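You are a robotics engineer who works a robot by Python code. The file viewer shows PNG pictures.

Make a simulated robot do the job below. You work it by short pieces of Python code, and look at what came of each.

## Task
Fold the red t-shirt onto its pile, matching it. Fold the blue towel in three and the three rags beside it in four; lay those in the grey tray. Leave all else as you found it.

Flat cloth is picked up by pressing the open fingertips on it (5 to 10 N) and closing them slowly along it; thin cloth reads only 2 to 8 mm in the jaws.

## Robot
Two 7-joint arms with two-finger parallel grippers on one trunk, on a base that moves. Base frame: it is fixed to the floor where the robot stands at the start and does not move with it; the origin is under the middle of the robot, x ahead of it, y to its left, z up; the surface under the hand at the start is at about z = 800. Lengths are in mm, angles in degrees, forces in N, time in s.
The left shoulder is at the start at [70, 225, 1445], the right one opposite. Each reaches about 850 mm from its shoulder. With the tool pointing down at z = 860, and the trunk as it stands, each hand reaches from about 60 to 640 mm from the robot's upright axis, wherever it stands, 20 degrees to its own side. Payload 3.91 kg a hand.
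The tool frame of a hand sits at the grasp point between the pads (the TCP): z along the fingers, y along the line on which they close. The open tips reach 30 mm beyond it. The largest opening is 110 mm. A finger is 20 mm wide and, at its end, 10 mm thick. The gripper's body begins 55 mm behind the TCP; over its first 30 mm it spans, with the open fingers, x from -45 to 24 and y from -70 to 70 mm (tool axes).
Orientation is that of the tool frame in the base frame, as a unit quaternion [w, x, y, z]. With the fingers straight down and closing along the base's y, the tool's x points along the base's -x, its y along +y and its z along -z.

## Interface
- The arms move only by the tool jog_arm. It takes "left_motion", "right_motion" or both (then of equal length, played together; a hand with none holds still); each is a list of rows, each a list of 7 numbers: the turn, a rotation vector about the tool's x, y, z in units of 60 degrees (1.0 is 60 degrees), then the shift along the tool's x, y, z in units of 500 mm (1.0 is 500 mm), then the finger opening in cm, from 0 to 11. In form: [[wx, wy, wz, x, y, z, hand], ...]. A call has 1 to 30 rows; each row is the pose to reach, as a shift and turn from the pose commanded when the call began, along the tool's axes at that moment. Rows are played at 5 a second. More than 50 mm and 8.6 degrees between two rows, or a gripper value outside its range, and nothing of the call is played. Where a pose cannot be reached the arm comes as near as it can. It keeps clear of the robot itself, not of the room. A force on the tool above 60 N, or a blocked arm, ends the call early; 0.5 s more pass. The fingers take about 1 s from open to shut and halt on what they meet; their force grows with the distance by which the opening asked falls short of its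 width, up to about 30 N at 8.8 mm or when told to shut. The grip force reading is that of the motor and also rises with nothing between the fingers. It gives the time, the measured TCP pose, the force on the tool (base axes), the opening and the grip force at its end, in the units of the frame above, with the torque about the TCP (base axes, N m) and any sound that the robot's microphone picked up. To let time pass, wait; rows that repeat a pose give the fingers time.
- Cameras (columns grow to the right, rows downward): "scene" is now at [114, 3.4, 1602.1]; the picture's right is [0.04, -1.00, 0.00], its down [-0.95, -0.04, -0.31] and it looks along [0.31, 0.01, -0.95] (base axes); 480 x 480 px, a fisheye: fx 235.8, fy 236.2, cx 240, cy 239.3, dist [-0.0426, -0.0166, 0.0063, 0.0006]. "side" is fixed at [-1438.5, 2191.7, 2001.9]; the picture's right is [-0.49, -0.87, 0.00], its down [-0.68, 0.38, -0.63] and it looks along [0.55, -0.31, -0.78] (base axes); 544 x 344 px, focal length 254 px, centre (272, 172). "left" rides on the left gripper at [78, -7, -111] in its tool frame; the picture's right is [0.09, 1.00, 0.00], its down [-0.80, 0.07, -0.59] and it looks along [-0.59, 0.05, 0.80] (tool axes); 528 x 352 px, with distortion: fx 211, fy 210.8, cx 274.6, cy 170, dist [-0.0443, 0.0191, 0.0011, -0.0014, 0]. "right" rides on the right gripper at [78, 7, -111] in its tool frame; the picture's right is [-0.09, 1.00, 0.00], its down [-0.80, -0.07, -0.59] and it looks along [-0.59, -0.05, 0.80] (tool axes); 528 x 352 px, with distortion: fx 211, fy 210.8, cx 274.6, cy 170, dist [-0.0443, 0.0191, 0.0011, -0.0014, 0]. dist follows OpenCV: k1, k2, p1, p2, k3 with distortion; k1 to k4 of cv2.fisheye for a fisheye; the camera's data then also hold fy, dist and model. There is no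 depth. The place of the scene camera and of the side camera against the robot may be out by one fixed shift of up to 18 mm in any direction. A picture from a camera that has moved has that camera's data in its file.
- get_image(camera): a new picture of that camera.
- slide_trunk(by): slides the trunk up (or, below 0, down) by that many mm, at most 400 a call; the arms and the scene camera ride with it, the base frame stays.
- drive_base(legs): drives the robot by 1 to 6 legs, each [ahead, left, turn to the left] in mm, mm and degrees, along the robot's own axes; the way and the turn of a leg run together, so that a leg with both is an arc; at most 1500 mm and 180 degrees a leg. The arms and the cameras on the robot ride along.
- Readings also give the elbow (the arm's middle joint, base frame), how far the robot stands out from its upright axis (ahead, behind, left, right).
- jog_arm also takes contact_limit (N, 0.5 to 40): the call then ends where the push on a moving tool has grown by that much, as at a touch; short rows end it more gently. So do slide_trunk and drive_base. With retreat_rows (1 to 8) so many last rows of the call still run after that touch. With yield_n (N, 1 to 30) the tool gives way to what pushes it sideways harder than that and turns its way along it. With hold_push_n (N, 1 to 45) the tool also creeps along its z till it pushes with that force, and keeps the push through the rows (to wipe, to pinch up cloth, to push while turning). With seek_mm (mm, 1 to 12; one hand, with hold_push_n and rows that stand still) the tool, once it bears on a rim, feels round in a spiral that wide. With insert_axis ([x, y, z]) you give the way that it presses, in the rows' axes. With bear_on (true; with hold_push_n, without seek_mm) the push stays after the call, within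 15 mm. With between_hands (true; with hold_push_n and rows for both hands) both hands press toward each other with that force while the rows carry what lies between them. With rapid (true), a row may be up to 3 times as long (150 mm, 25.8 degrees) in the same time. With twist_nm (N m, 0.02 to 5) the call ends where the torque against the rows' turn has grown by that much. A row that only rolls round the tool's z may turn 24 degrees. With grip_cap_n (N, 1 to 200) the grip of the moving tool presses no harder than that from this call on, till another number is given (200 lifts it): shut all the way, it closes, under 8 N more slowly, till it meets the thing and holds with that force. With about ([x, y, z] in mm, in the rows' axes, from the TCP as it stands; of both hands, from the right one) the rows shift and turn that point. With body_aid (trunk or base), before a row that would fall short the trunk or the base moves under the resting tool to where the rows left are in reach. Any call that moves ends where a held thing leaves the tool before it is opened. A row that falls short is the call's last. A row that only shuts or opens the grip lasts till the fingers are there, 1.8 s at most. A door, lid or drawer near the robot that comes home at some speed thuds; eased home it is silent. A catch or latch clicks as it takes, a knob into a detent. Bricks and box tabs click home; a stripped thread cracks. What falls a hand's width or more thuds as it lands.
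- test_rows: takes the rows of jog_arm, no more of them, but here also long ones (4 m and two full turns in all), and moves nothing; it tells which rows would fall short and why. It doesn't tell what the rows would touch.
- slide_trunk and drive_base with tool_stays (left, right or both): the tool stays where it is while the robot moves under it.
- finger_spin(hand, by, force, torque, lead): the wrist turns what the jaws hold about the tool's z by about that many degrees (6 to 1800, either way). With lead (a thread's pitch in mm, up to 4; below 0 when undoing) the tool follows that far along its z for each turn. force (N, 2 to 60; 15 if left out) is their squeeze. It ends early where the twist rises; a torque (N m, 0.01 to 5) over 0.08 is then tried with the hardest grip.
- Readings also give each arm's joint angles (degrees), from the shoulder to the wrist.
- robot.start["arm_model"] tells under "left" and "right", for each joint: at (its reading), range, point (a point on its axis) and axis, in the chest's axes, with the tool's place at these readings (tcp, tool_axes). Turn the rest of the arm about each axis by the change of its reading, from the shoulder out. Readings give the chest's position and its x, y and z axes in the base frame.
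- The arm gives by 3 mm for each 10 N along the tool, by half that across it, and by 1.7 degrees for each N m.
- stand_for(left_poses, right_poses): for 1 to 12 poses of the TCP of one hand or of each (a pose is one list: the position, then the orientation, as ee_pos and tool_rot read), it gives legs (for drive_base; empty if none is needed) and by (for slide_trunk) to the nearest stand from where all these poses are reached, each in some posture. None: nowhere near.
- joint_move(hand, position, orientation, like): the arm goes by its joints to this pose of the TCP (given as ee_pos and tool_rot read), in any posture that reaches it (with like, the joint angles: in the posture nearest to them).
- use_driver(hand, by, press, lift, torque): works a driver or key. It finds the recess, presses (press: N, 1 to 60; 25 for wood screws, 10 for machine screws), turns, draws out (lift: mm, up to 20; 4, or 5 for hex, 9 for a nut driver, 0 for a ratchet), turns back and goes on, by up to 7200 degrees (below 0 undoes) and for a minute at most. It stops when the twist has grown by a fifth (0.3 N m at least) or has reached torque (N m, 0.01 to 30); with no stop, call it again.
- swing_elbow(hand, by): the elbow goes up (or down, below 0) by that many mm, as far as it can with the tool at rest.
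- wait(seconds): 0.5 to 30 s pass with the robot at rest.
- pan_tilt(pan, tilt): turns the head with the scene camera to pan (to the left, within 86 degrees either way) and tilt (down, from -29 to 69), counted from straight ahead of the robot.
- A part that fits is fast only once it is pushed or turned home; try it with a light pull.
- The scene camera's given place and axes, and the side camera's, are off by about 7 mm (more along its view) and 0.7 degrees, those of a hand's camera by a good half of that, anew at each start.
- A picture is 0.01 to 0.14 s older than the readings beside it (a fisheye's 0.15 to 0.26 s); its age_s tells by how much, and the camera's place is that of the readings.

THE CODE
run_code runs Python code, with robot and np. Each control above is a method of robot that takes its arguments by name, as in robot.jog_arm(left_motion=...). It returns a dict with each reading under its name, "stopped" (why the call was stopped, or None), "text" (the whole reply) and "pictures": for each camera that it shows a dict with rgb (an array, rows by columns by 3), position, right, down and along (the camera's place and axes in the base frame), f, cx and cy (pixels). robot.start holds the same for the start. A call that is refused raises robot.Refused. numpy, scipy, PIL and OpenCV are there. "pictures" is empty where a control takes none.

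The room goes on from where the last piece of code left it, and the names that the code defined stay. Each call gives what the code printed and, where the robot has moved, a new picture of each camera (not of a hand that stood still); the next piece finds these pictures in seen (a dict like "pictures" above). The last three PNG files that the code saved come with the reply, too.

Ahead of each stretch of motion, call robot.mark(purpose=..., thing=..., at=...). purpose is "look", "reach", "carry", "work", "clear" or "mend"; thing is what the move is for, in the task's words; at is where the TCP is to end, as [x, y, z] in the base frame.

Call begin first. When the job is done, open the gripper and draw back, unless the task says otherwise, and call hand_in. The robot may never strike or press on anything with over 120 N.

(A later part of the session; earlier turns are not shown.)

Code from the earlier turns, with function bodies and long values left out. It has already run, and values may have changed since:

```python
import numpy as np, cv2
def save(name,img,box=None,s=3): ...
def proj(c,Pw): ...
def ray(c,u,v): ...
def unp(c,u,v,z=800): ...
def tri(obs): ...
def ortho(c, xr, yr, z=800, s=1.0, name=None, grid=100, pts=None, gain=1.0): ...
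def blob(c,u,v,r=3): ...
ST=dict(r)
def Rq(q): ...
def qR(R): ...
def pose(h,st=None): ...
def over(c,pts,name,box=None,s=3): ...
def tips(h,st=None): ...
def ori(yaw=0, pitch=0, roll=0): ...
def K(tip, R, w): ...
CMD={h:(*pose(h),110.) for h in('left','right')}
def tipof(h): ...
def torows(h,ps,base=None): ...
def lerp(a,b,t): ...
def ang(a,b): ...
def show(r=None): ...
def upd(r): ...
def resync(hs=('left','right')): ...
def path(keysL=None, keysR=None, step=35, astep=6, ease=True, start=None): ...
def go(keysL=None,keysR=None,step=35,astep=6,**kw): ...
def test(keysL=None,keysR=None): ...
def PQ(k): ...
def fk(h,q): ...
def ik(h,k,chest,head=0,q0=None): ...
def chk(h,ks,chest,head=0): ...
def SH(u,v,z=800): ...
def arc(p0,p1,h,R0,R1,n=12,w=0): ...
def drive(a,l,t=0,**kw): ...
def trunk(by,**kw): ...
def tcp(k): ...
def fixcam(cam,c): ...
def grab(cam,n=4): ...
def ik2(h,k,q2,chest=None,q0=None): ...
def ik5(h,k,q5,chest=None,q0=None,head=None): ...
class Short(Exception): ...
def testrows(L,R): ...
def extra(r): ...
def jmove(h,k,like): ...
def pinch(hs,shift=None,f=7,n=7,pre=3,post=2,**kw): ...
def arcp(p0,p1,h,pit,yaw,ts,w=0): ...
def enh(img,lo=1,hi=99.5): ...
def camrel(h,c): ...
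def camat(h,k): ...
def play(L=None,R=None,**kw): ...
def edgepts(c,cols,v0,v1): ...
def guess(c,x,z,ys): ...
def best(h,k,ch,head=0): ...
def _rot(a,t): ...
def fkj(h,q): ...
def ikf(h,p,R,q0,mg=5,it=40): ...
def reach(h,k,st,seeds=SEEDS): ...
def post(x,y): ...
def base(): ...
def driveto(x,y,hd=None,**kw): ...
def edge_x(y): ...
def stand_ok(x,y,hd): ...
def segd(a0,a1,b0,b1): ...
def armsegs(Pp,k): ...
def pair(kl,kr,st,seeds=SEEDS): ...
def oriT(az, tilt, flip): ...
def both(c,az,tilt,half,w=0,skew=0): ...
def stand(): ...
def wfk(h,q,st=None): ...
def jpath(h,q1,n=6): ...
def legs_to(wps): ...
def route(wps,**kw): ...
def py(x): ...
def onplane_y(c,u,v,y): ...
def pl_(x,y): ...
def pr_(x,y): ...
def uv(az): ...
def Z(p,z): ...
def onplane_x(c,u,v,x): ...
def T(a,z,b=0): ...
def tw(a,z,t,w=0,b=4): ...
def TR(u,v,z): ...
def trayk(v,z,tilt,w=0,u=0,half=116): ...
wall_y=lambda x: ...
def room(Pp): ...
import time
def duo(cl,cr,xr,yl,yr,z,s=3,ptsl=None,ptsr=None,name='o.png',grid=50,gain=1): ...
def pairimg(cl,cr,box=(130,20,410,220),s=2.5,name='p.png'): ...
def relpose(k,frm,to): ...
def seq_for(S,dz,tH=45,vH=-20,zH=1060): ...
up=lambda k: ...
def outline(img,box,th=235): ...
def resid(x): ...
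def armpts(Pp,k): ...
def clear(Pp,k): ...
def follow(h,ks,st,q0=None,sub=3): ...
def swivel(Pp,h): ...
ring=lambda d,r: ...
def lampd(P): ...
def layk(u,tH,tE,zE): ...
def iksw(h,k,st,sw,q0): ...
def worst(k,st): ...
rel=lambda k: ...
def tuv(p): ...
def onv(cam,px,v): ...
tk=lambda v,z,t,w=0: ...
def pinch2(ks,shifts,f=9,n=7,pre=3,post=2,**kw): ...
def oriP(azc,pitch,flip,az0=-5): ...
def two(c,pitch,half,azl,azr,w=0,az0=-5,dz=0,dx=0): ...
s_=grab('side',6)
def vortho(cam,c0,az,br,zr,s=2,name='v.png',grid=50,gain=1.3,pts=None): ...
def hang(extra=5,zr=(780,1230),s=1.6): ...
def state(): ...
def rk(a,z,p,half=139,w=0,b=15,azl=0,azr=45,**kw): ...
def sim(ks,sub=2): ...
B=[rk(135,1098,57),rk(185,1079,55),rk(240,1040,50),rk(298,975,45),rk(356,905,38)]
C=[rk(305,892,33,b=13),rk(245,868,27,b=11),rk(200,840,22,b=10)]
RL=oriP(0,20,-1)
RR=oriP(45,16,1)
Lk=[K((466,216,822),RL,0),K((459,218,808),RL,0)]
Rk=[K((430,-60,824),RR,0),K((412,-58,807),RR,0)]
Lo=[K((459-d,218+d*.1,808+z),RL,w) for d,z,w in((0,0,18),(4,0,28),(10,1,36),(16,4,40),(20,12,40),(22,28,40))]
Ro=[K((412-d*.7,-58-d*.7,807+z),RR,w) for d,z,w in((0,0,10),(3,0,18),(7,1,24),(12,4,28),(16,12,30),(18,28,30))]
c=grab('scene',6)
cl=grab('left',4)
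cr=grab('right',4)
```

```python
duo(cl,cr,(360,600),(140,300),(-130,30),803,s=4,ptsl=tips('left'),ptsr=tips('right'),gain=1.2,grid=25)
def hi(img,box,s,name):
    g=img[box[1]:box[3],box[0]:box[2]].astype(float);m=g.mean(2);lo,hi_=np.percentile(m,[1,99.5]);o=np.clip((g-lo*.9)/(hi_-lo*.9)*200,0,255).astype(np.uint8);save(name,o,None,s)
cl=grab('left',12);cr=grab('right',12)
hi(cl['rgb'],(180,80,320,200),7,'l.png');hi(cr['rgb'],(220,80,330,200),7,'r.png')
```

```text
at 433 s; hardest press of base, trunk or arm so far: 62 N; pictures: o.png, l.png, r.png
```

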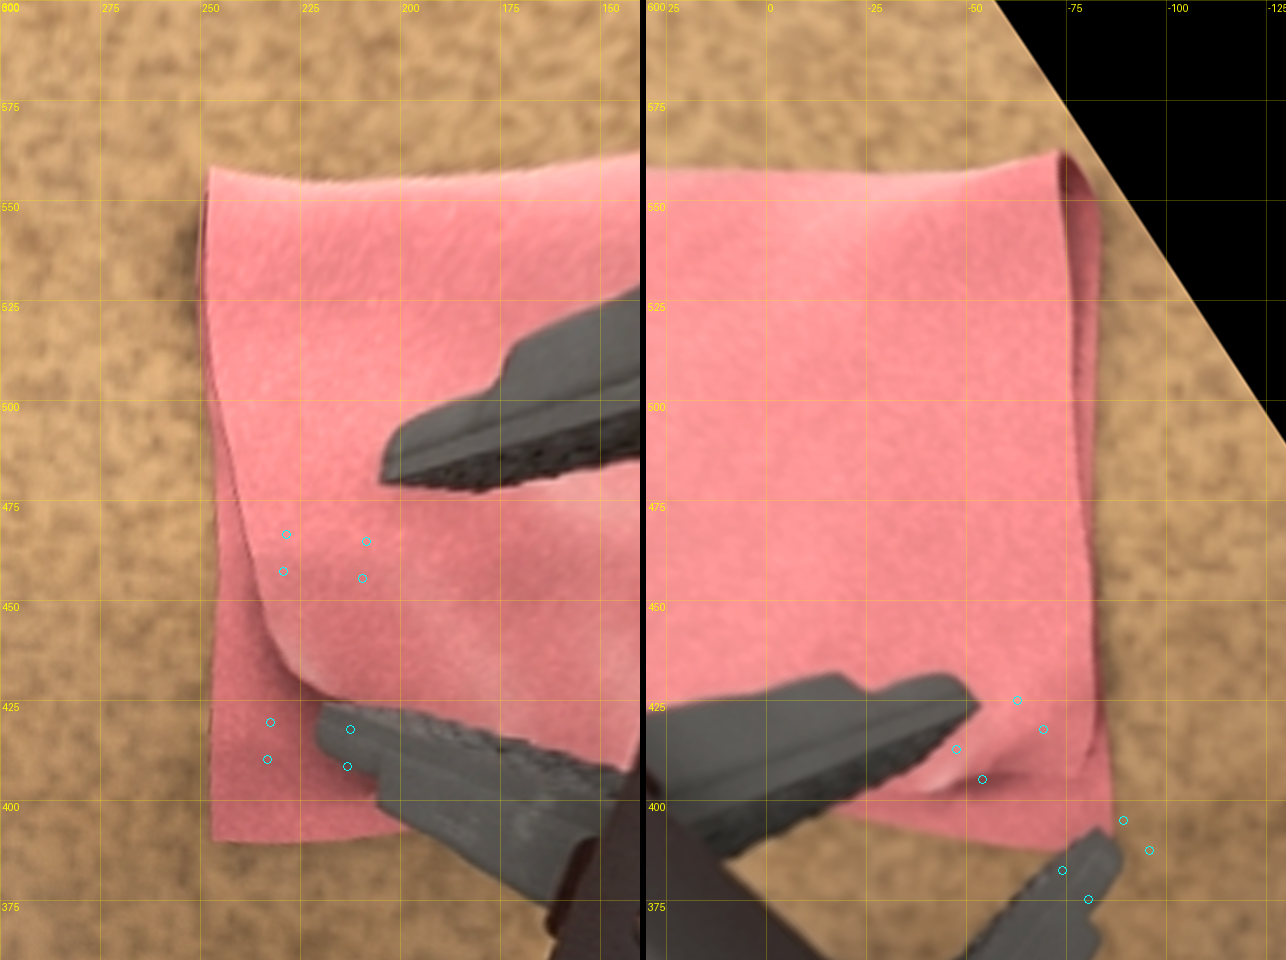

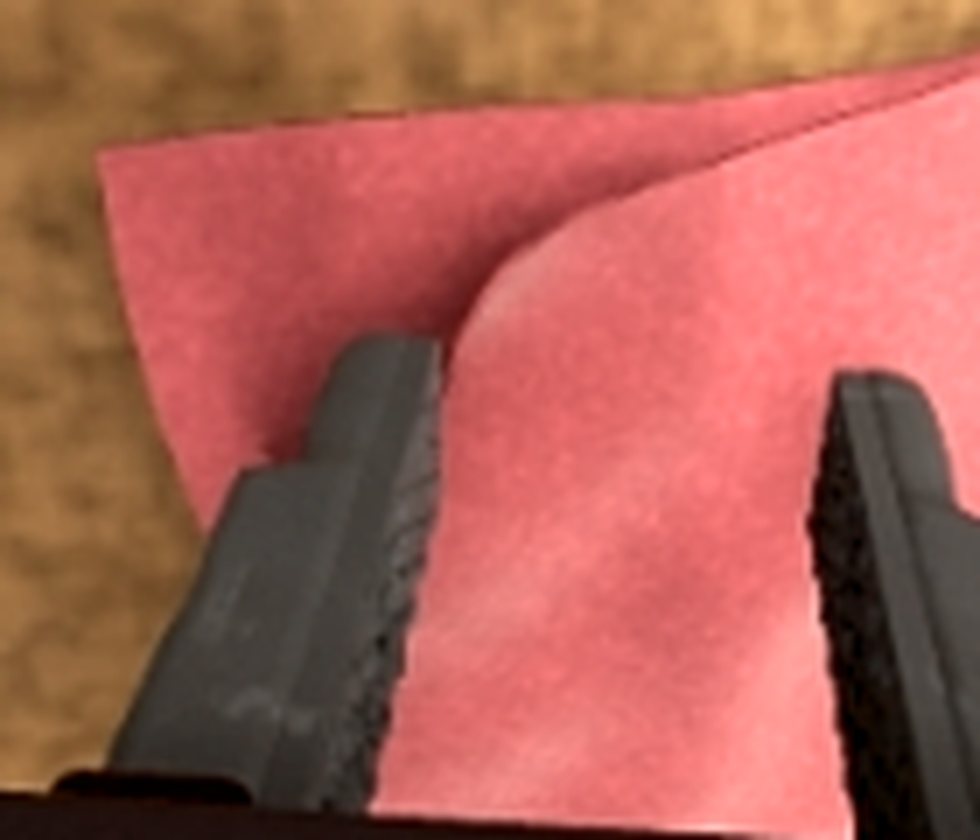

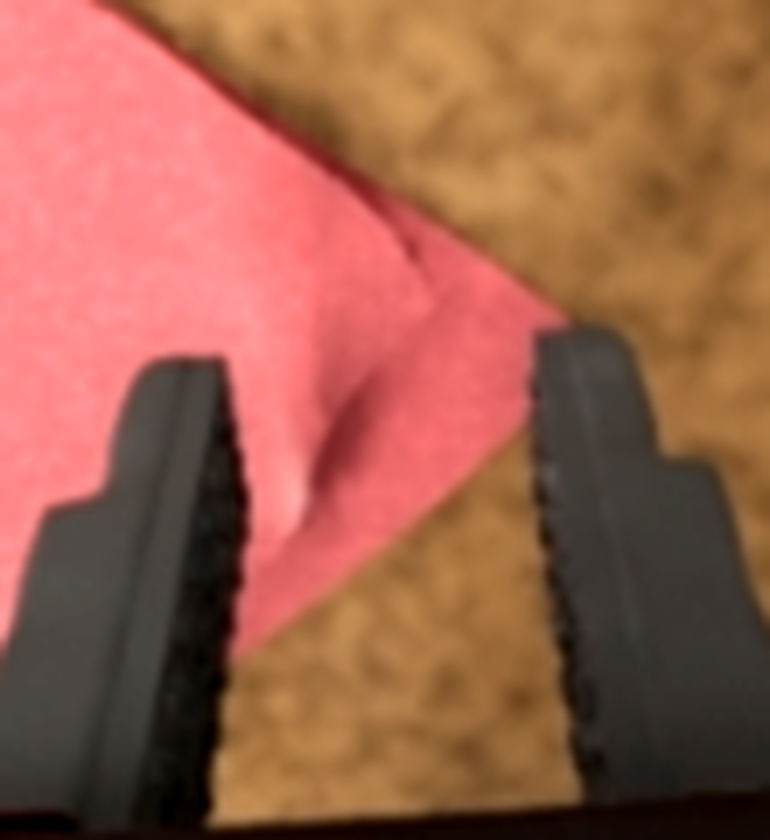

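```python
G2=both((477,-57,802),90,0,62,30);G2h=both((477,-57,880),90,0,62,30)
print(tcp(G2[0]),tcp(G2[1]))
def armd(a,b): return min(segd(*s,*t) for s in armsegs(a[2],a[3]) for t in armsegs(b[2],b[3]))
b0=tuple(base());zc0=ST['chest position'][2];res=[]
for hd in (5,15,25,35):
  for y in (-130,-90,-50):
    xm=max(x for x in range(-100,130,5) if stand_ok(x,y,hd))
    for x in (xm,xm-60):
      for zc in (1340,1390,1442):
        S_=(x,y,hd);rel=lambda k:(lambda k:(k[0]+[0,0,zc0-zc],k[1],k[2]))(relpose(k,S_,b0))
        kl=[CMD['left'],rel(G2h[0]),rel(G2[0])];kr=[CMD['right'],rel(G2h[1]),rel(G2[1])]
        a=follow('left',kl,stand(),q0=ST['left_joint angles'],sub=3);b=follow('right',kr,stand(),q0=ST['right_joint angles'],sub=3)
        e=max(x_[1] for x_ in a[-4:]+b[-4:])
        if e<2: res.append((int(armd(a[-1],b[-1])),S_,zc,a[-1][0].round().astype(int).tolist(),b[-1][0].round().astype(int).tolist()))
for r in sorted(res,key=lambda r:-r[0])[:30]:print(r)
```

```text
[415.0, -57.0, 832.0] [539.0, -57.0, 832.0]
(124, (115, -90, 5), 1340, [-6, 3, -31, 96, -57, -90, 83], [67, 8, -106, 72, -65, -16, -22])
(124, (55, -90, 5), 1340, [2, -1, -28, 88, -49, -90, 72], [68, 3, -107, 56, -64, -8, -31])
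(124, (55, -50, 5), 1340, [5, -3, -34, 84, -45, -90, 74], [69, 10, -107, 64, -62, -9, -31])
(124, (95, -130, 15), 1340, [-1, 0, -32, 91, -53, -90, 70], [67, 14, -104, 72, -64, -15, -18])
(124, (95, -130, 15), 1442, [18, 9, -60, 69, -49, -62, 88], [57, 4, -111, 48, -52, -10, -28])
(124, (35, -130, 15), 1340, [7, -4, -32, 81, -42, -89, 58], [69, 9, -105, 57, -63, -8, -27])
(124, (35, -130, 15), 1390, [21, 2, -47, 66, -59, -70, 87], [64, 4, -109, 45, -57, -5, -31])
(124, (80, -130, 25), 1340, [6, -5, -41, 82, -42, -89, 59], [67, 28, -104, 80, -62, -16, -14])
(124, (80, -130, 25), 1390, [20, -1, -55, 67, -59, -71, 86], [63, 23, -107, 71, -56, -15, -18])
(124, (80, -130, 25), 1442, [23, -2, -64, 57, -46, -61, 79], [58, 18, -110, 59, -49, -12, -23])
(124, (20, -130, 25), 1340, [12, -10, -43, 72, -11, -88, 30], [69, 25, -104, 67, -61, -9, -22])
(124, (20, -130, 25), 1390, [30, -8, -57, 51, -56, -64, 82], [64, 19, -107, 57, -55, -7, -26])
(124, (20, -130, 25), 1442, [30, -12, -60, 38, -41, -57, 70], [59, 12, -111, 42, -50, -2, -30])
(124, (85, -90, 25), 1340, [7, -6, -48, 80, -37, -89, 59], [67, 35, -105, 87, -60, -17, -15])
(124, (85, -90, 25), 1390, [19, -5, -58, 66, -53, -73, 84], [63, 31, -108, 78, -54, -16, -19])
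(124, (85, -90, 25), 1442, [22, -6, -66, 54, -42, -63, 79], [58, 25, -111, 67, -47, -14, -23])
(124, (85, -50, 25), 1340, [7, -9, -54, 77, -21, -89, 51], [67, 42, -107, 92, -58, -18, -17])
(124, (85, -50, 25), 1390, [15, -9, -59, 64, -38, -77, 71], [63, 37, -110, 83, -51, -17, -21])
(124, (85, -50, 25), 1442, [22, -12, -68, 49, -37, -63, 77], [58, 31, -113, 72, -45, -14, -25])
(123, (110, -130, 5), 1442, [12, 19, -56, 79, -49, -62, 96], [55, -11, -114, 35, -53, -8, -34])
(123, (50, -130, 5), 1390, [12, 10, -38, 78, -62, -73, 92], [57, -12, -93, 25, -61, -17, -51])
(123, (115, -90, 5), 1442, [14, 14, -59, 76, -47, -64, 97], [57, -1, -113, 48, -52, -11, -32])
(123, (55, -90, 5), 1390, [15, 7, -44, 75, -62, -72, 98], [63, -2, -111, 44, -58, -6, -35])
(123, (115, -50, 5), 1340, [-1, 0, -37, 92, -56, -90, 88], [67, 15, -107, 78, -63, -17, -23])
(123, (115, -50, 5), 1442, [15, 8, -61, 71, -44, -66, 97], [58, 6, -114, 56, -50, -13, -32])
(123, (55, -50, 5), 1442, [21, 2, -57, 60, -45, -63, 91], [58, -2, -115, 36, -51, -2, -40])
(123, (95, -130, 15), 1390, [14, 8, -49, 78, -62, -73, 94], [62, 10, -108, 62, -58, -14, -23])
(123, (35, -130, 15), 1442, [25, 2, -57, 55, -47, -60, 82], [58, -7, -121, 25, -50, 7, -32])
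(123, (100, -90, 15), 1340, [2, -1, -39, 88, -51, -90, 75], [67, 21, -105, 80, -63, -17, -18])
(123, (100, -90, 15), 1442, [19, 4, -63, 66, -46, -64, 89], [58, 12, -112, 58, -50, -13, -27])
at 433 s; hardest press of base, trunk or arm so far: 62 N; pictures: none, as the robot has not moved
```

```python
for S_,zc in [((55,-50,5),1442),((55,-90,10),1442),((80,-60,10),1442),((85,-90,20),1442),((55,-90,5),1390)]:
    rel=lambda k:(lambda k:(k[0]+[0,0,zc0-zc],k[1],k[2]))(relpose(k,S_,b0))
    L,R=path([K(tipof('left')+[0,0,60],CMD['left'][1],30),rel(G2h[0]),rel(G2[0])],[K(tipof('right')+[0,0,60],CMD['right'][1],30),rel(G2h[1]),rel(G2[1])],step=40,astep=8)
    print(S_,zc,len(L),testrows(L,R)[:260])
def foldk(u,tH=68,half=62): return [trayk(v,z,t,u=u,half=half) for v,z,t in((110,1195,tH),(105,1130,tH),(20,1060,tH-6),(-90,925,45),(0,880,30),(60,830,15))]
res=[];t0=time.time()
SEEDL=[50,40,-70,100,-30,-50,10];SEEDR=[55,30,-80,100,-20,-80,20]
for u in (95,):
 for hd in (-45,-55,-65):
  for y in (30,70,110):
    xm=max(x for x in range(-100,130,5) if stand_ok(x,y,hd))
    for zc in (1380,1442):
        st=(xm,y,zc,hd);ks=foldk(u)
        a=follow('left',[k[0] for k in ks],st,q0=SEEDL,sub=2);b=follow('right',[k[1] for k in ks],st,q0=SEEDR,sub=2)
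        C_=np.min([clear(x[2],x[3]) for x in a+b],0);d=min(armd(x,y_) for x,y_ in zip(a,b))
        print(u,st,'err',int(max(x[1] for x in a)),int(max(x[1] for x in b)),C_.round(),int(d),'q4',int(min(x[0][3] for x in a)),int(min(x[0][3] for x in b)),'q6r',int(min(x[0][5] for x in b)),'q2r',int(min(x[0][1] for x in b)))
```

```text
(55, -50, 5) 1442 17 every row is in reach
(55, -90, 10) 1442 16 every row is in reach
(80, -60, 10) 1442 16 every row is in reach
(85, -90, 20) 1442 15 every row is in reach
(55, -90, 5) 1390 17 every row is in reach
95 (80, 30, 1380, -45) err 40 339 [-48.  68.  44.] 105 q4 25 60 q6r -110 q2r 2
95 (80, 30, 1442, -45) err 68 313 [ 7. 68. -5.] 92 q4 25 43 q6r -110 q2r 0
95 (85, 70, 1380, -45) err 73 301 [-23.  68.  47.] 113 q4 25 52 q6r -110 q2r 6
95 (85, 70, 1442, -45) err 99 271 [18. 68. -2.] 101 q4 25 37 q6r -110 q2r 0
95 (85, 110, 1380, -45) err 129 233 [ 5. 68. 50.] 90 q4 25 43 q6r -110 q2r 6
95 (85, 110, 1442, -45) err 133 83 [47. 68.  3.] 98 q4 25 25 q6r -110 q2r -3
95 (65, 30, 1380, -55) err 10 197 [-22.  68.  26.] 111 q4 25 38 q6r -110 q2r -10
95 (65, 30, 1442, -55) err 39 81 [ 25.  68. -23.] 115 q4 25 25 q6r -110 q2r -12
95 (70, 70, 1380, -55) err 40 104 [ 0. 68. 34.] 104 q4 25 29 q6r -110 q2r -12
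95 (70, 70, 1442, -55) err 68 50 [ 53.  68. -18.] 118 q4 25 25 q6r -110 q2r -12
95 (75, 110, 1380, -55) err 70 46 [40. 68. 40.] 104 q4 25 25 q6r -110 q2r -12
95 (75, 110, 1442, -55) err 98 46 [ 87.  68. -12.] 111 q4 25 25 q6r -110 q2r -12
95 (55, 30, 1380, -65) err 0 118 [ 23.  68. -15.] 123 q4 36 25 q6r -110 q2r -12
95 (55, 30, 1442, -65) err 10 248 [ 23.  68. -60.] 123 q4 25 25 q6r -110 q2r -12
95 (55, 70, 1380, -65) err 11 343 [ 1. 68.  8.] 123 q4 25 25 q6r -110 q2r -12
95 (55, 70, 1442, -65) err 40 474 [ 50.  68. -40.] 122 q4 25 25 q6r -108 q2r -12
95 (60, 110, 1380, -65) err 40 111 [65. 68. 21.] 122 q4 25 25 q6r -108 q2r -12
95 (60, 110, 1442, -65) err 68 97 [ 98.  68. -29.] 121 q4 25 25 q6r -104 q2r -12
at 433 s; hardest press of base, trunk or arm so far: 62 N; pictures: scene, side
```

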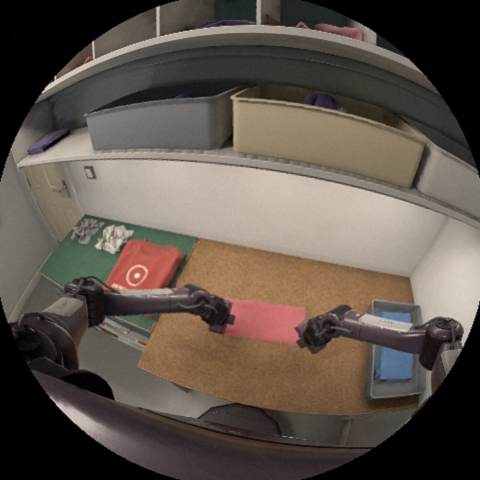

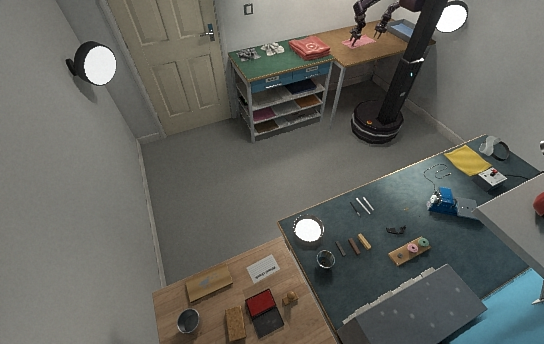

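```python
S_=(55,-50,5);b0=tuple(base());rel=lambda k:relpose(k,S_,b0)
G2h=both((477,-57,865),90,0,62,30)
robot.mark(purpose='reach',thing='pink rag',at=tcp(G2[1]))
ml=lerp(CMD['left'],rel(G2h[0]),.3);mr=lerp(CMD['right'],rel(G2h[1]),.3)
go([(ml[0]+[0,0,25],*ml[1:]),rel(G2h[0])],[(mr[0]+[0,0,25],*mr[1:]),rel(G2h[1])],step=32,astep=7.5);show()
driveto(*S_);show();state()
cl=grab('left',6);cr=grab('right',6);c=grab('scene',4)
duo(cl,cr,(360,600),(-130,30),(-130,30),803,s=4,ptsl=tips('left'),ptsr=tips('right'),gain=1.2,grid=25)
ortho(c,(330,640),(-130,290),z=802,s=2.5,name='a.png',grid=50,gain=1.2)
```

```text
left tip [282.7  27.6 864.7] z [ 0. -0. -1.] w 30.2 gf 0.1 F [1.0, 1.5, -1.6] el [99.0, 301.0, 1153.0] q [14, 1, -43, 74, -56, -78, 93]
right tip [404.2   4.5 864.6] z [ 0. -0. -1.] w 30.8 gf 0.1 F [-1.7, 1.2, 0.8] el [240.0, -177.0, 1313.0] q [66, 7, -110, 57, -58, -8, -34]
t 436.3 base [-74.8, 98.1, -5.5] chest [-70.8, 97.9, 1441.4]
left tip [418.8 -55.  864.5] z [ 0.  0. -1.] w 30.2 gf 0.0 F [0.5, 1.8, -1.3] el [187.0, 181.0, 1153.0] q [14, 1, -43, 74, -56, -78, 93]
right tip [541.7 -55.4 864. ] z [ 0.  0. -1.] w 30.8 gf 0.0 F [-0.1, 0.8, -1.3] el [413.0, -263.0, 1313.0] q [66, 7, -110, 57, -58, -8, -34]
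t 438.5 base [55.3, -49.8, 5.1] chest [58.5, -50.4, 1441.4]
left clear [385. 519. 272.]
right clear [257. 304.  50.]
at 438 s; hardest press of base, trunk or arm so far: 62 N; pictures: scene, right, left, side, o.png, a.png
```

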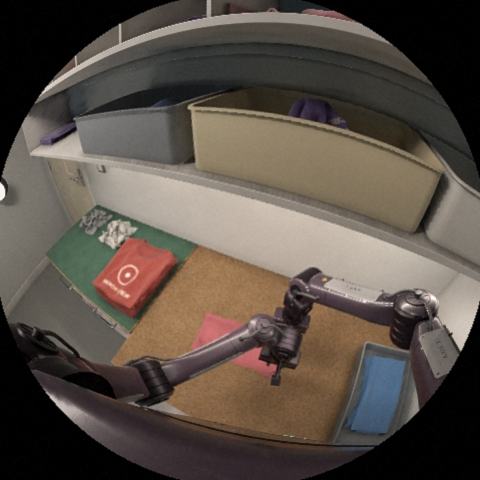

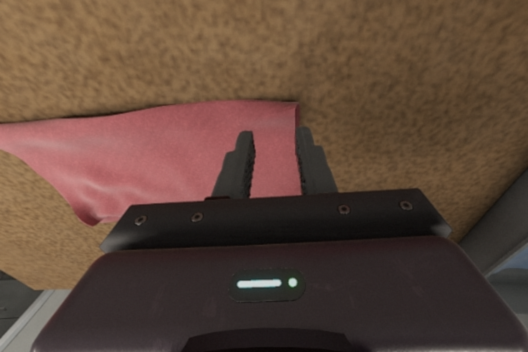

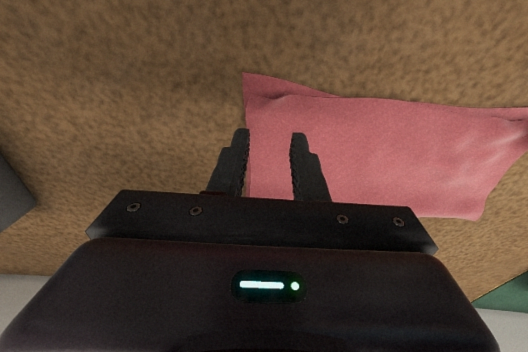

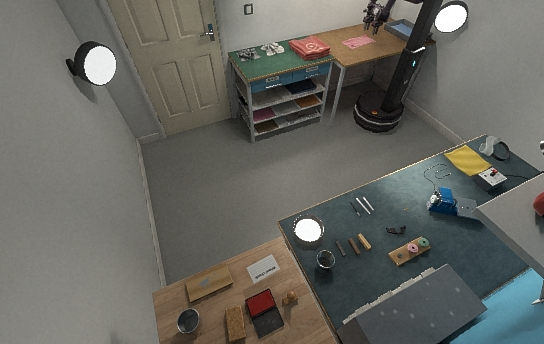

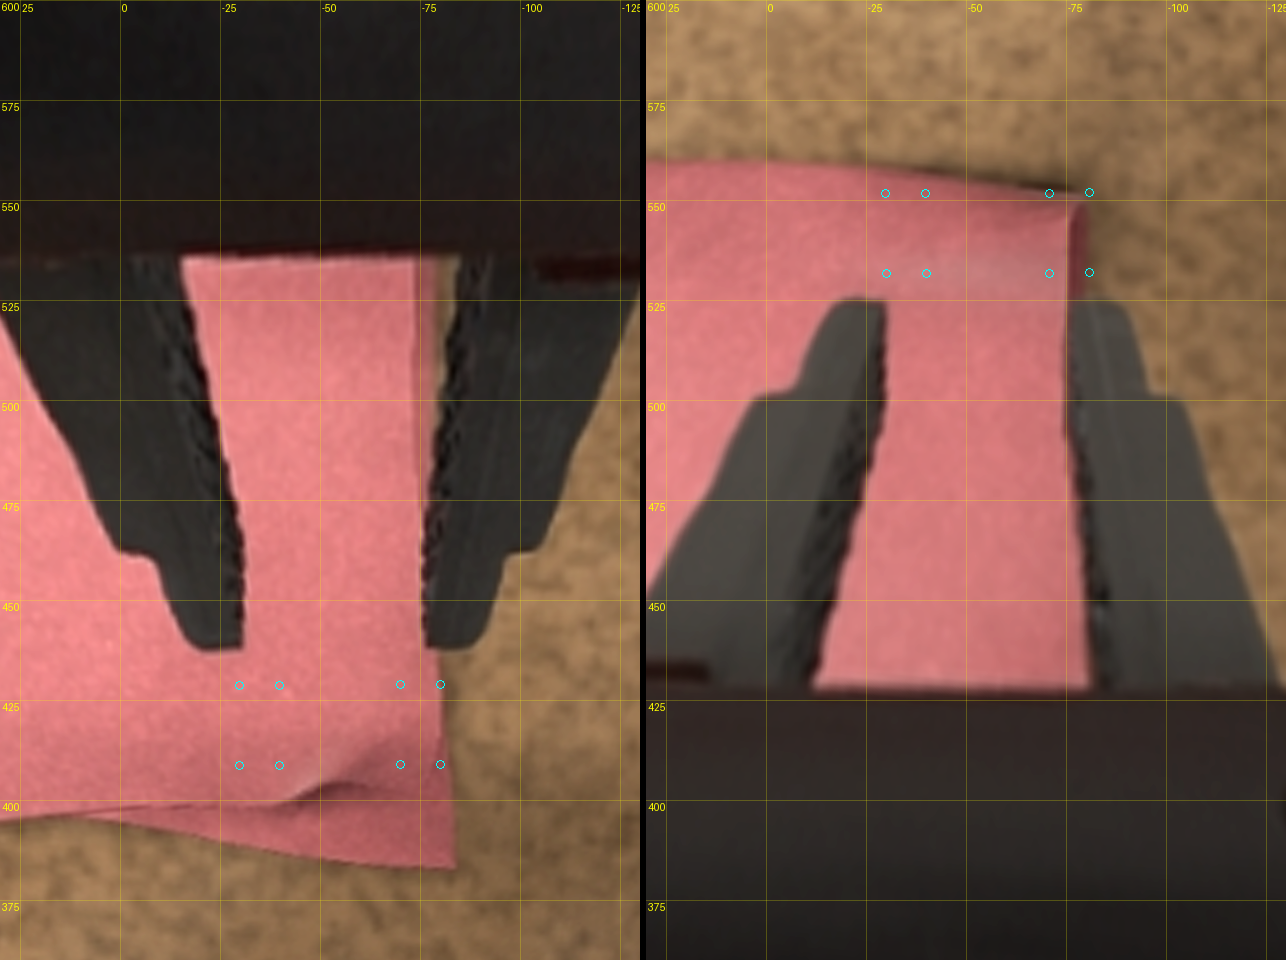

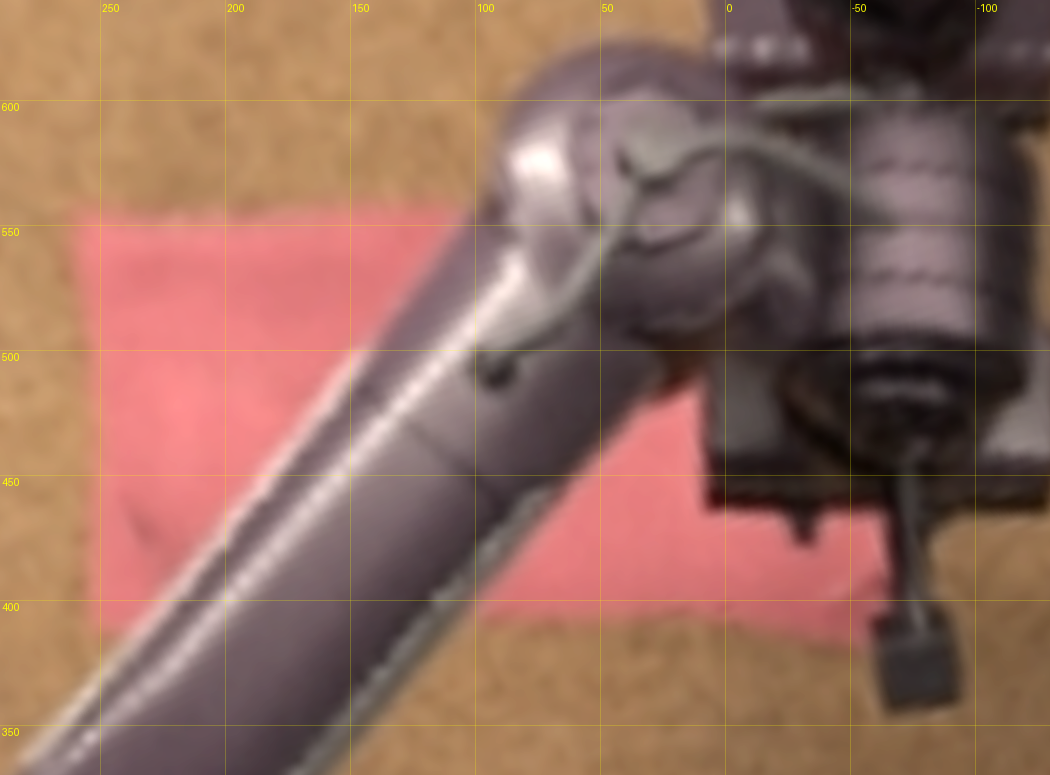

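```python
G=both((477.5,-56,804),90,0,61.5,30)
def simk(ks,sub=2,start=None,verbose=False):
    print(testrows([k[0] for k in ks],[k[1] for k in ks])[:400]);F=[]
    for h,i in(('left',0),('right',1)):
        f=follow(h,[CMD[h]]+[k[i] for k in ks],stand(),q0=ST[h+'_joint angles'],sub=sub);F.append(f)
        print(h,'err',round(max(x[1] for x in f),1),'clear',np.min([clear(x[2],x[3]) for x in f],0).round(),'q4',int(min(x[0][3] for x in f)),'end',f[-1][0].round(),f[-1][2][3].round())
        if verbose:
            for x in f[::sub]: print('    ',x[0].round(),x[2][3].round(),clear(x[2],x[3]).round())
    print('arms',int(min(armd(a,b) for a,b in zip(*F))))
hb=lambda x,y,z,az,t,w=0:both((x,y,z),az,t,61.5,w)
U=[hb(485,-30,880,82,8),hb(505,-10,960,55,25),hb(535,-5,1050,25,45),hb(560,-5,1135,5,60)]
simk([G]+U,verbose=True)
```

```text
every row is in reach
left err 0.3 clear [386. 519. 104.] q4 61 end [  76.   29. -102.  118.  -72.  -79.   82.] [ 355.  330. 1372.]
     [ 14.   1. -43.  74. -56. -78.  93.] [ 191.  179. 1154.] [386. 520. 275.]
     [ 19.   3. -55.  62. -44. -65.  89.] [ 214.  186. 1162.] [397. 519. 311.]
     [ 14.   0. -41.  74. -65. -87.  91.] [ 196.  176. 1155.] [406. 539. 262.]
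     [  11.   -1.  -36.   87.  -77. -110.   71.] [ 179.  167. 1151.] [406. 543. 213.]
     [  24.   17.  -54.  105.  -79. -104.   61.] [ 230.  260. 1181.] [416. 576. 153.]
     [  76.   29. -102.  118.  -72.  -79.   82.] [ 355.  330. 1372.] [465. 627. 104.]
right err 0.4 clear [221. 122.  21.] q4 38 end [  73.   39. -114.  122.   15.  -82.    4.] [ 392. -421. 1363.]
     [  66.    7. -110.   55.  -58.   -8.  -34.] [ 416. -261. 1312.] [257. 304.  52.]
     [  58.   -1. -114.   38.  -51.   -4.  -40.] [ 393. -224. 1277.] [256. 304.  96.]
     [  65.   13. -105.   63.  -53.   -9.  -29.] [ 415. -295. 1312.] [256. 290.  52.]
     [ 62.  35. -95.  92. -42. -22.  -7.] [ 386. -403. 1321.] [240. 180.  55.]
     [ 57.  47. -94. 115. -18. -52.   5.] [ 347. -457. 1322.] [221. 122.  79.]
     [  73.   39. -114.  122.   15.  -82.    4.] [ 392. -421. 1363.] [251. 162.  21.]
arms 118
at 438 s; hardest press of base, trunk or arm so far: 62 N; pictures: scene, side
```

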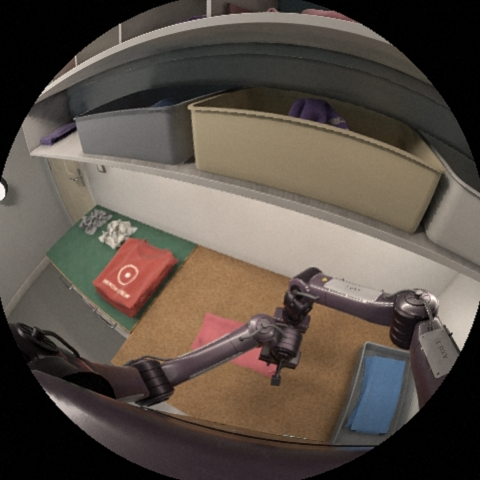

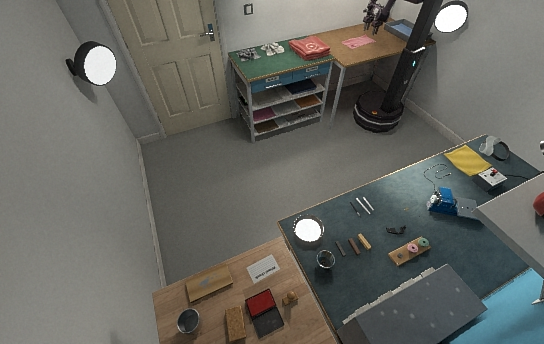

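```python
robot.mark(purpose='reach',thing='pink rag',at=tcp(G[1]))
G=both((477.5,-54,808),90,0,61.5,32)
go([G[0]],[G[1]],step=20)
dn=lambda k,d:(k[0]-[0,0,d],k[1],k[2])
pinch2({'left':dn(G[0],3),'right':dn(G[1],3)},{'left':(0,0,0),'right':(0,0,0)},f=9,n=8,pre=4);show()
cl=grab('left',6);cr=grab('right',6);pairimg(cl,cr,box=(190,60,360,200),s=4)
```

```text
left tip [417.3 -55.9 802.4] z [ 0.01 -0.   -1.  ] w 1.9 gf 30.1 F [-0.9, 1.0, 9.7] el [210.0, 186.0, 1161.0] q [19, 2, -55, 62, -42, -65, 87]
right tip [540.4 -55.1 803.4] z [-0. -0. -1.] w 0.0 gf 24.0 F [-0.4, -1.9, 8.4] el [388.0, -219.0, 1277.0] q [58, -2, -114, 37, -52, -3, -41]
t 443.3 base [55.2, -49.8, 5.1] chest [54.9, -50.0, 1441.4]
at 443 s; hardest press of base, trunk or arm so far: 62 N; pictures: scene, right, left, side, p.png
```

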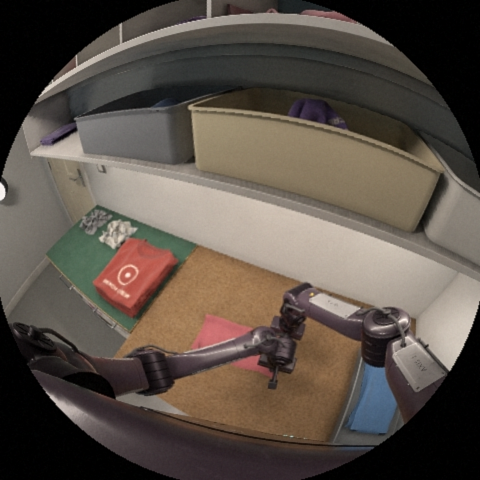

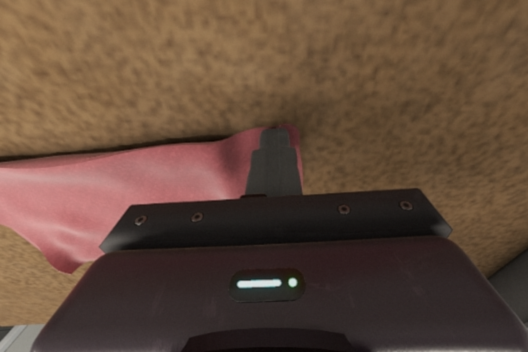

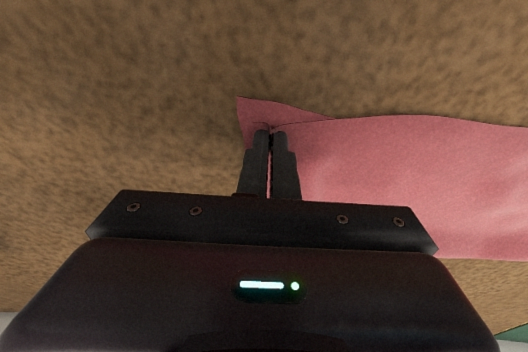

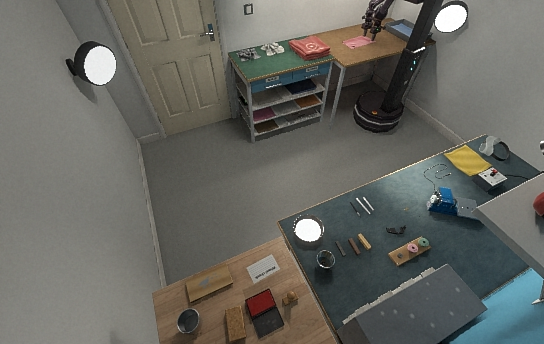

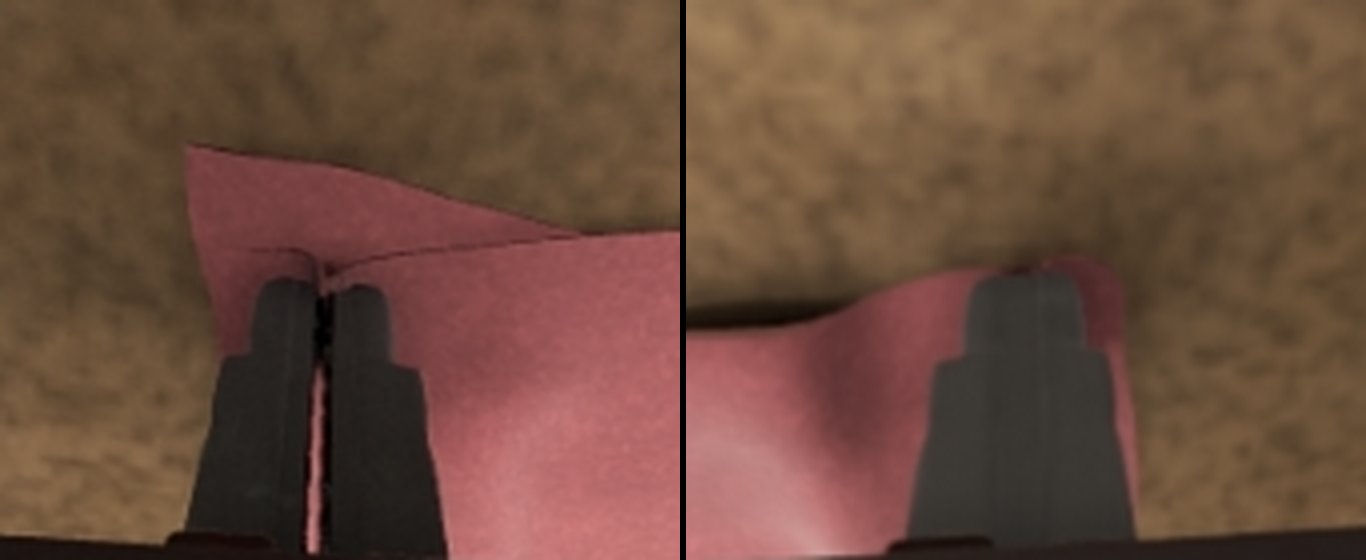

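```python
robot.mark(purpose='mend',thing='pink rag',at=[530,-58,832])
pL,pR=tipof('left'),tipof('right');R0l=oriT(90,0,-1);R0r=oriT(90,0,1)
Gs=both((470,-58,815),90,1.7,59.5,56)
L=[K(pL+[0,0,1.5],R0l,w) for w in (12,24,33)]+[K(pL+[0,0,8],R0l,36),K(pL+[-3,-1,13],R0l,48),Gs[0]]
R=[K(pR+[0,0,z],R0r,w) for z,w in ((3,0),(10,0),(14,18),(14,36))]+[K(pR+[-5,-1,13],R0r,48),Gs[1]]
play(L,R,grip_cap_n=25);show()
cl=grab('left',6);cr=grab('right',6)
duo(cl,cr,(360,600),(-130,30),(-130,30),803,s=4,ptsl=tips('left'),ptsr=tips('right'),gain=1.2,grid=25)
```

```text
left tip [409.  -56.8 810.1] z [-0.    0.03 -1.  ] w 56.4 gf 0.1 F [-0.3, 0.7, -1.1] el [203.0, 184.0, 1159.0] q [18, 2, -54, 64, -43, -69, 89]
right tip [529.2 -57.5 811.4] z [ 0.    0.03 -1.  ] w 55.9 gf 0.2 F [0.8, -0.1, -0.8] el [396.0, -253.0, 1283.0] q [60, 5, -112, 49, -50, -7, -38]
t 444.9 base [55.2, -49.8, 5.1] chest [57.0, -50.6, 1441.4]
at 445 s; hardest press of base, trunk or arm so far: 62 N; pictures: scene, right, left, side, o.png
```

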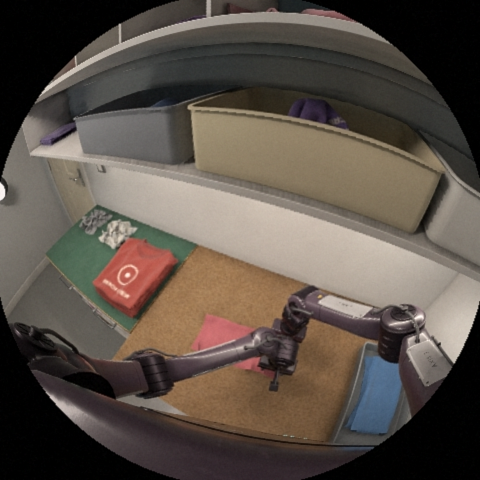

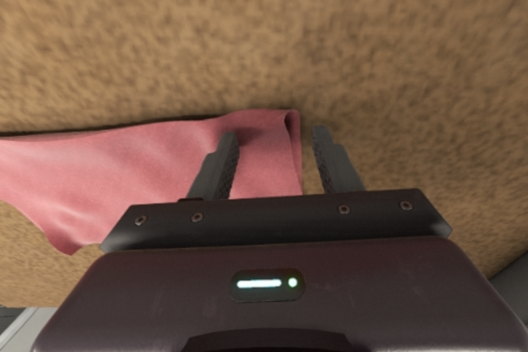

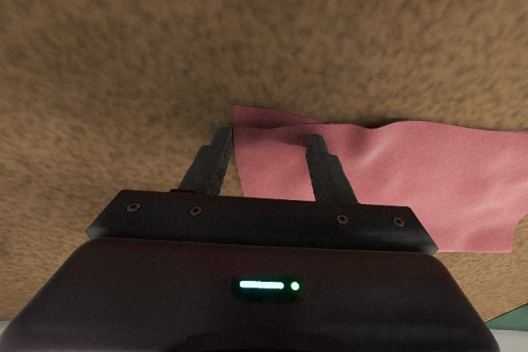

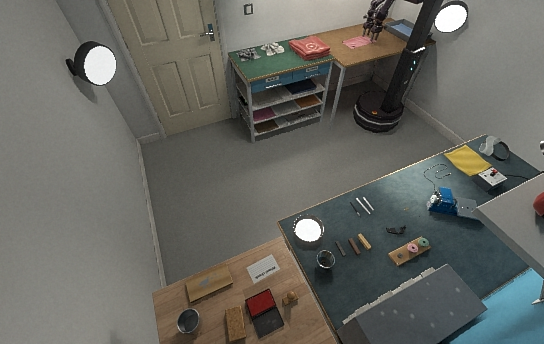

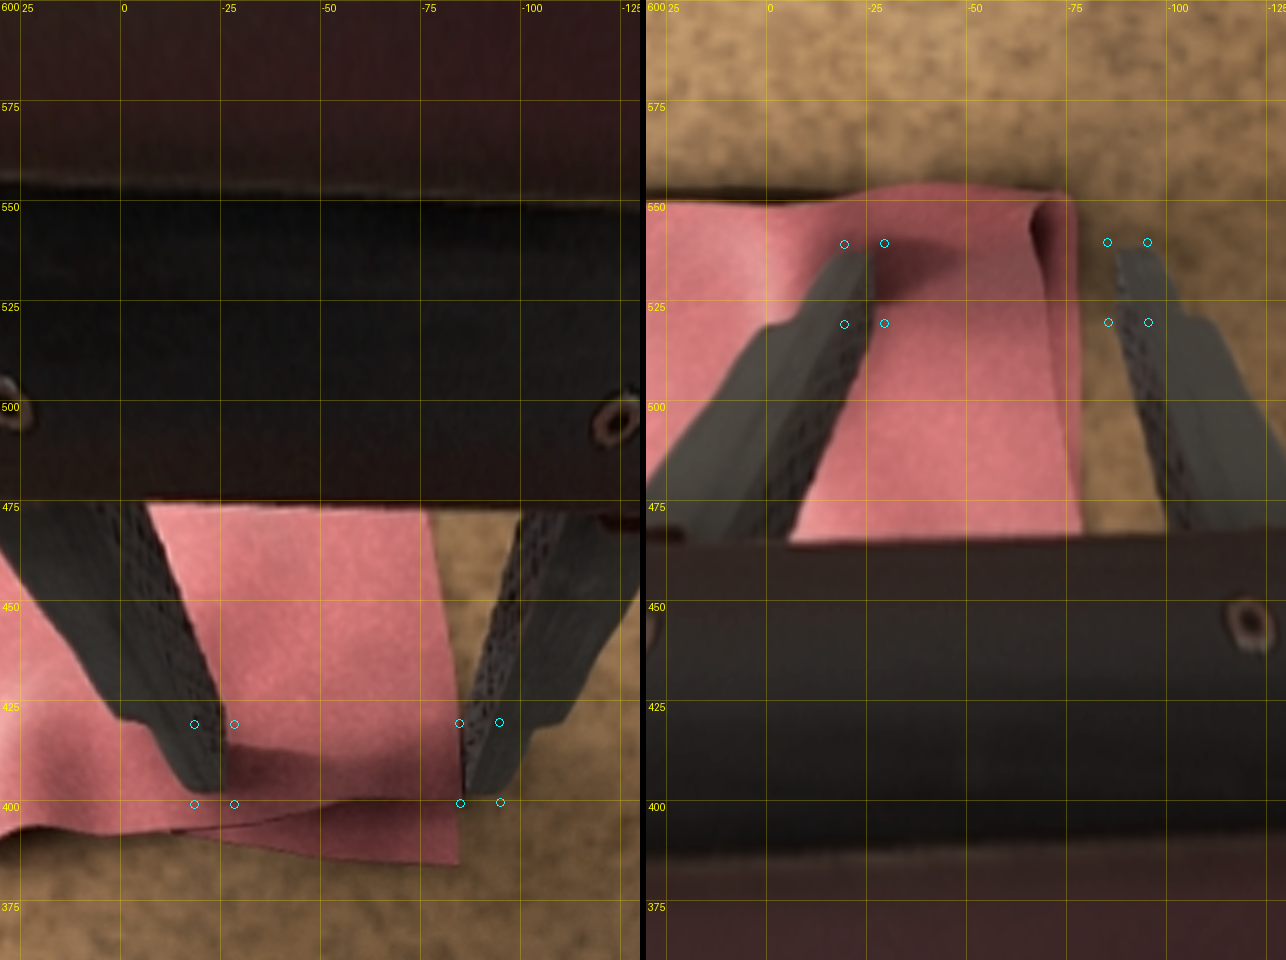

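```python
def scoop_rows(inner,az,flip,w0,thick,z0=804.5,pre=4,n=11,post=2,over=0.9):
    # inner: xy of the inner pad's edge; outer finger stays on the table, the inner one on `thick` mm of cloth
    f,_=uv(az);out=[]
    for w in [w0]*pre+list(np.linspace(w0,0,n+1)[1:])+[0]*post:
        s=1-w/w0;h=thick+over*min(1,s/0.45);th=min(np.degrees(np.arcsin(h/(w+10))),5.5)
        cdir=f*np.cos(np.radians(th))+np.array([0,0,np.sin(np.radians(th))])
        pin=np.array([inner[0],inner[1],z0-thick+(w+10)*np.sin(np.radians(th))]);out.append(K(pin-cdir*w/2,oriT(az,th,flip),w))
    return out
robot.mark(purpose='mend',thing='pink rag',at=[529,-30,832])
L=scoop_rows((410,-34),90,-1,56,2.0,z0=806);R=scoop_rows((528,-28),90,1,56,2.0,z0=806)
up=lambda k,d=3:(k[0]+[0,0,d],k[1],k[2])
play([up(L[0],3)]+L,[up(R[0],3)]+R,hold_push_n=13,grip_cap_n=25);show()
cl=grab('left',6);cr=grab('right',6);pairimg(cl,cr,box=(190,60,360,200),s=4)
```

```text
left tip [412.  -38.8 801.5] z [-0.01  0.09 -1.  ] w 12.4 gf 20.5 F [-1.5, -7.0, 12.5] el [209.0, 184.0, 1161.0] q [19, 2, -55, 61, -42, -70, 87]
right tip [529.1 -29.8 801.8] z [ 0.   0.1 -1. ] w 3.8 gf 29.6 F [-0.4, -3.6, 11.5] el [388.0, -233.0, 1273.0] q [57, 1, -111, 42, -48, -4, -41]
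t 448.7 base [55.2, -49.8, 5.1] chest [54.0, -51.7, 1441.5]
at 449 s; hardest press of base, trunk or arm so far: 62 N; pictures: scene, right, left, side, p.png
```

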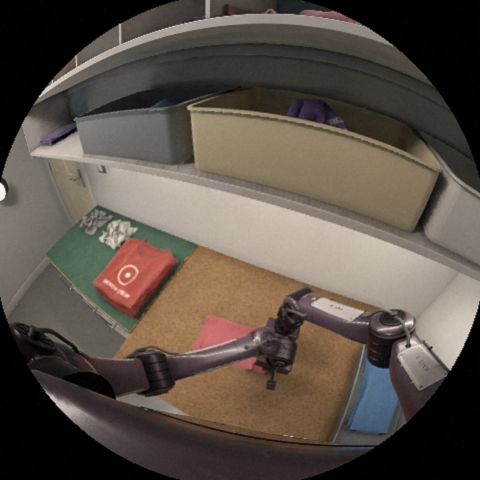

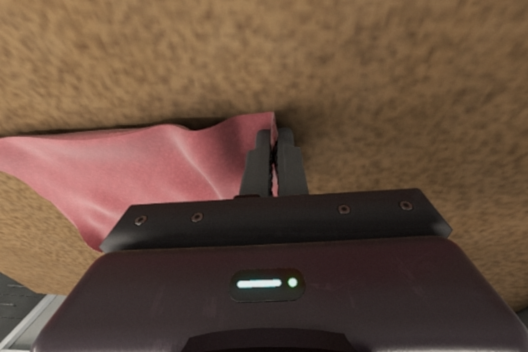

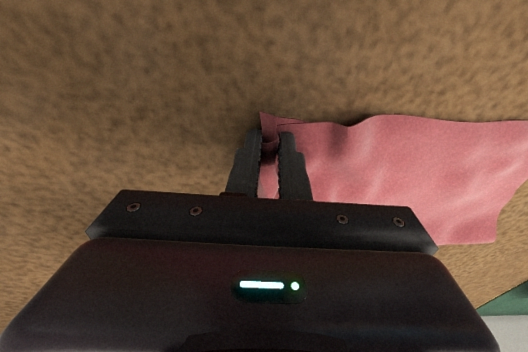

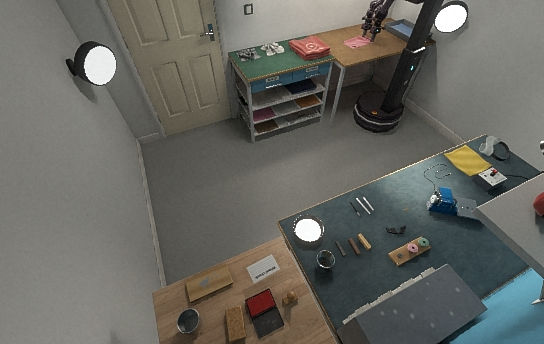

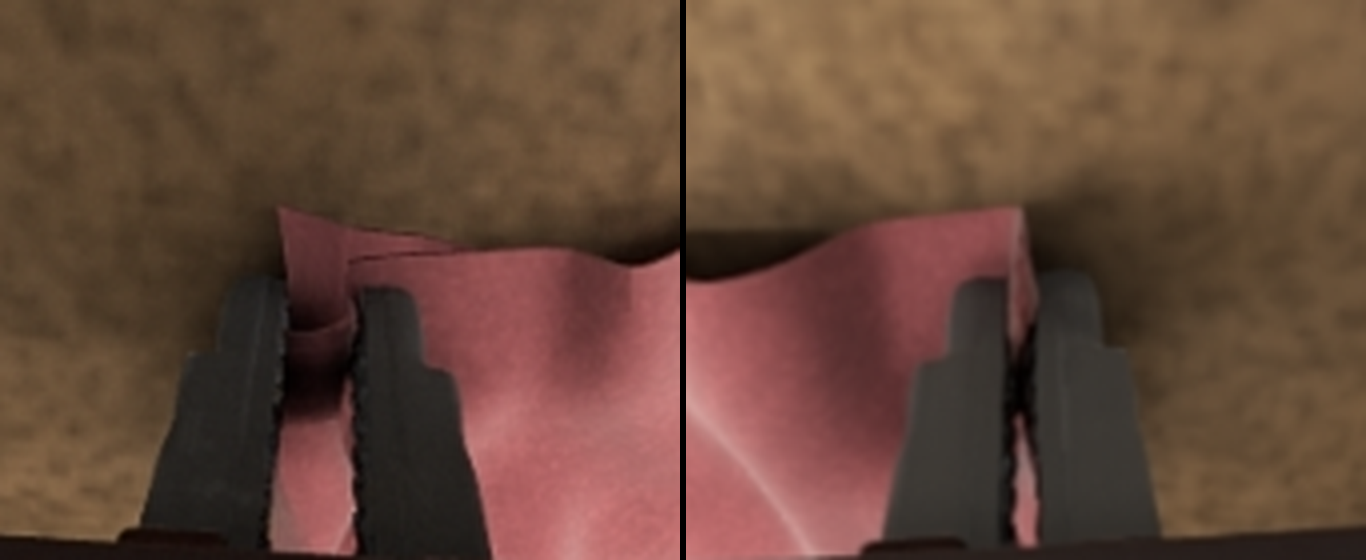

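```python
robot.mark(purpose='work',thing='pink rag',at=[470,60,830])
hf2=np.linalg.norm(tipof('left')-tipof('right'))/2;print(hf2)
hb=lambda x,y,z,az,t,w=0:both((x,y,z),az,t,hf2,w)
U=[hb(473,-28,830,92,6),hb(482,-10,885,82,10),hb(505,0,965,55,25),hb(535,0,1050,25,45)]
simk(U)
go([k[0] for k in U],[k[1] for k in U],step=22,astep=6);show();state()
cl=grab('left',3);cr=grab('right',3);pairimg(cl,cr,box=(60,0,470,230),s=1.7)
s_=grab('side',6);save('s.png',s_['rgb'],(325,0,415,65),11)
```

```text
58.71924667014297
every row is in reach
left err 0.2 clear [397. 526. 151.] q4 60 end [  26.   17.  -54.  104.  -79. -102.   61.] [ 231.  263. 1185.]
right err 0.4 clear [218. 128.  54.] q4 40 end [ 57.  45. -93. 114. -19. -53.   6.] [ 347. -451. 1318.]
arms 113
left off by [-2.1  4.3 -6.6] 0.4
left tip [ 508.1   57.7 1043.4] z [ 0.64  0.3  -0.71] w 3.5 gf 30.3 F [1.4, -2.2, -2.8] el [237.0, 287.0, 1195.0] q [28, 22, -61, 107, -68, -100, 56]
right tip [ 557.2  -51.5 1045.7] z [ 0.64  0.31 -0.7 ] w 3.5 gf 28.8 F [-3.5, 4.0, 0.7] el [344.0, -451.0, 1317.0] q [57, 46, -94, 115, -16, -53, 3]
t 452.9 base [55.2, -49.8, 5.1] chest [56.6, -50.2, 1441.1]
Traceback (most recent call last):
  File "code162", line 6, in <module>
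    go([k[0] for k in U],[k[1] for k in U],step=22,astep=6);show();state()
    ~~^^^^^^^^^^^^^^^^^^^^^^^^^^^^^^^^^^^^^^^^^^^^^^^^^^^^^
  File "code7", line 68, in go
    L,R=path(keysL,keysR,step,astep);return play(L,R,**kw)
                                            ~~~~^^^^^^^^^^
  File "code32", line 5, in play
    r=_play(L,R,**kw)
  File "code15", line 28, in play
    if 'out of reach' in r['text'] or 'leant' in r['text'] or bad: show();raise Short('fell short')
                                                                          ^^^^^^^^^^^^^^^^^^^^^^^^^
Short: fell short
at 453 s; hardest press of base, trunk or arm so far: 62 N; pictures: scene, right, left, side
```

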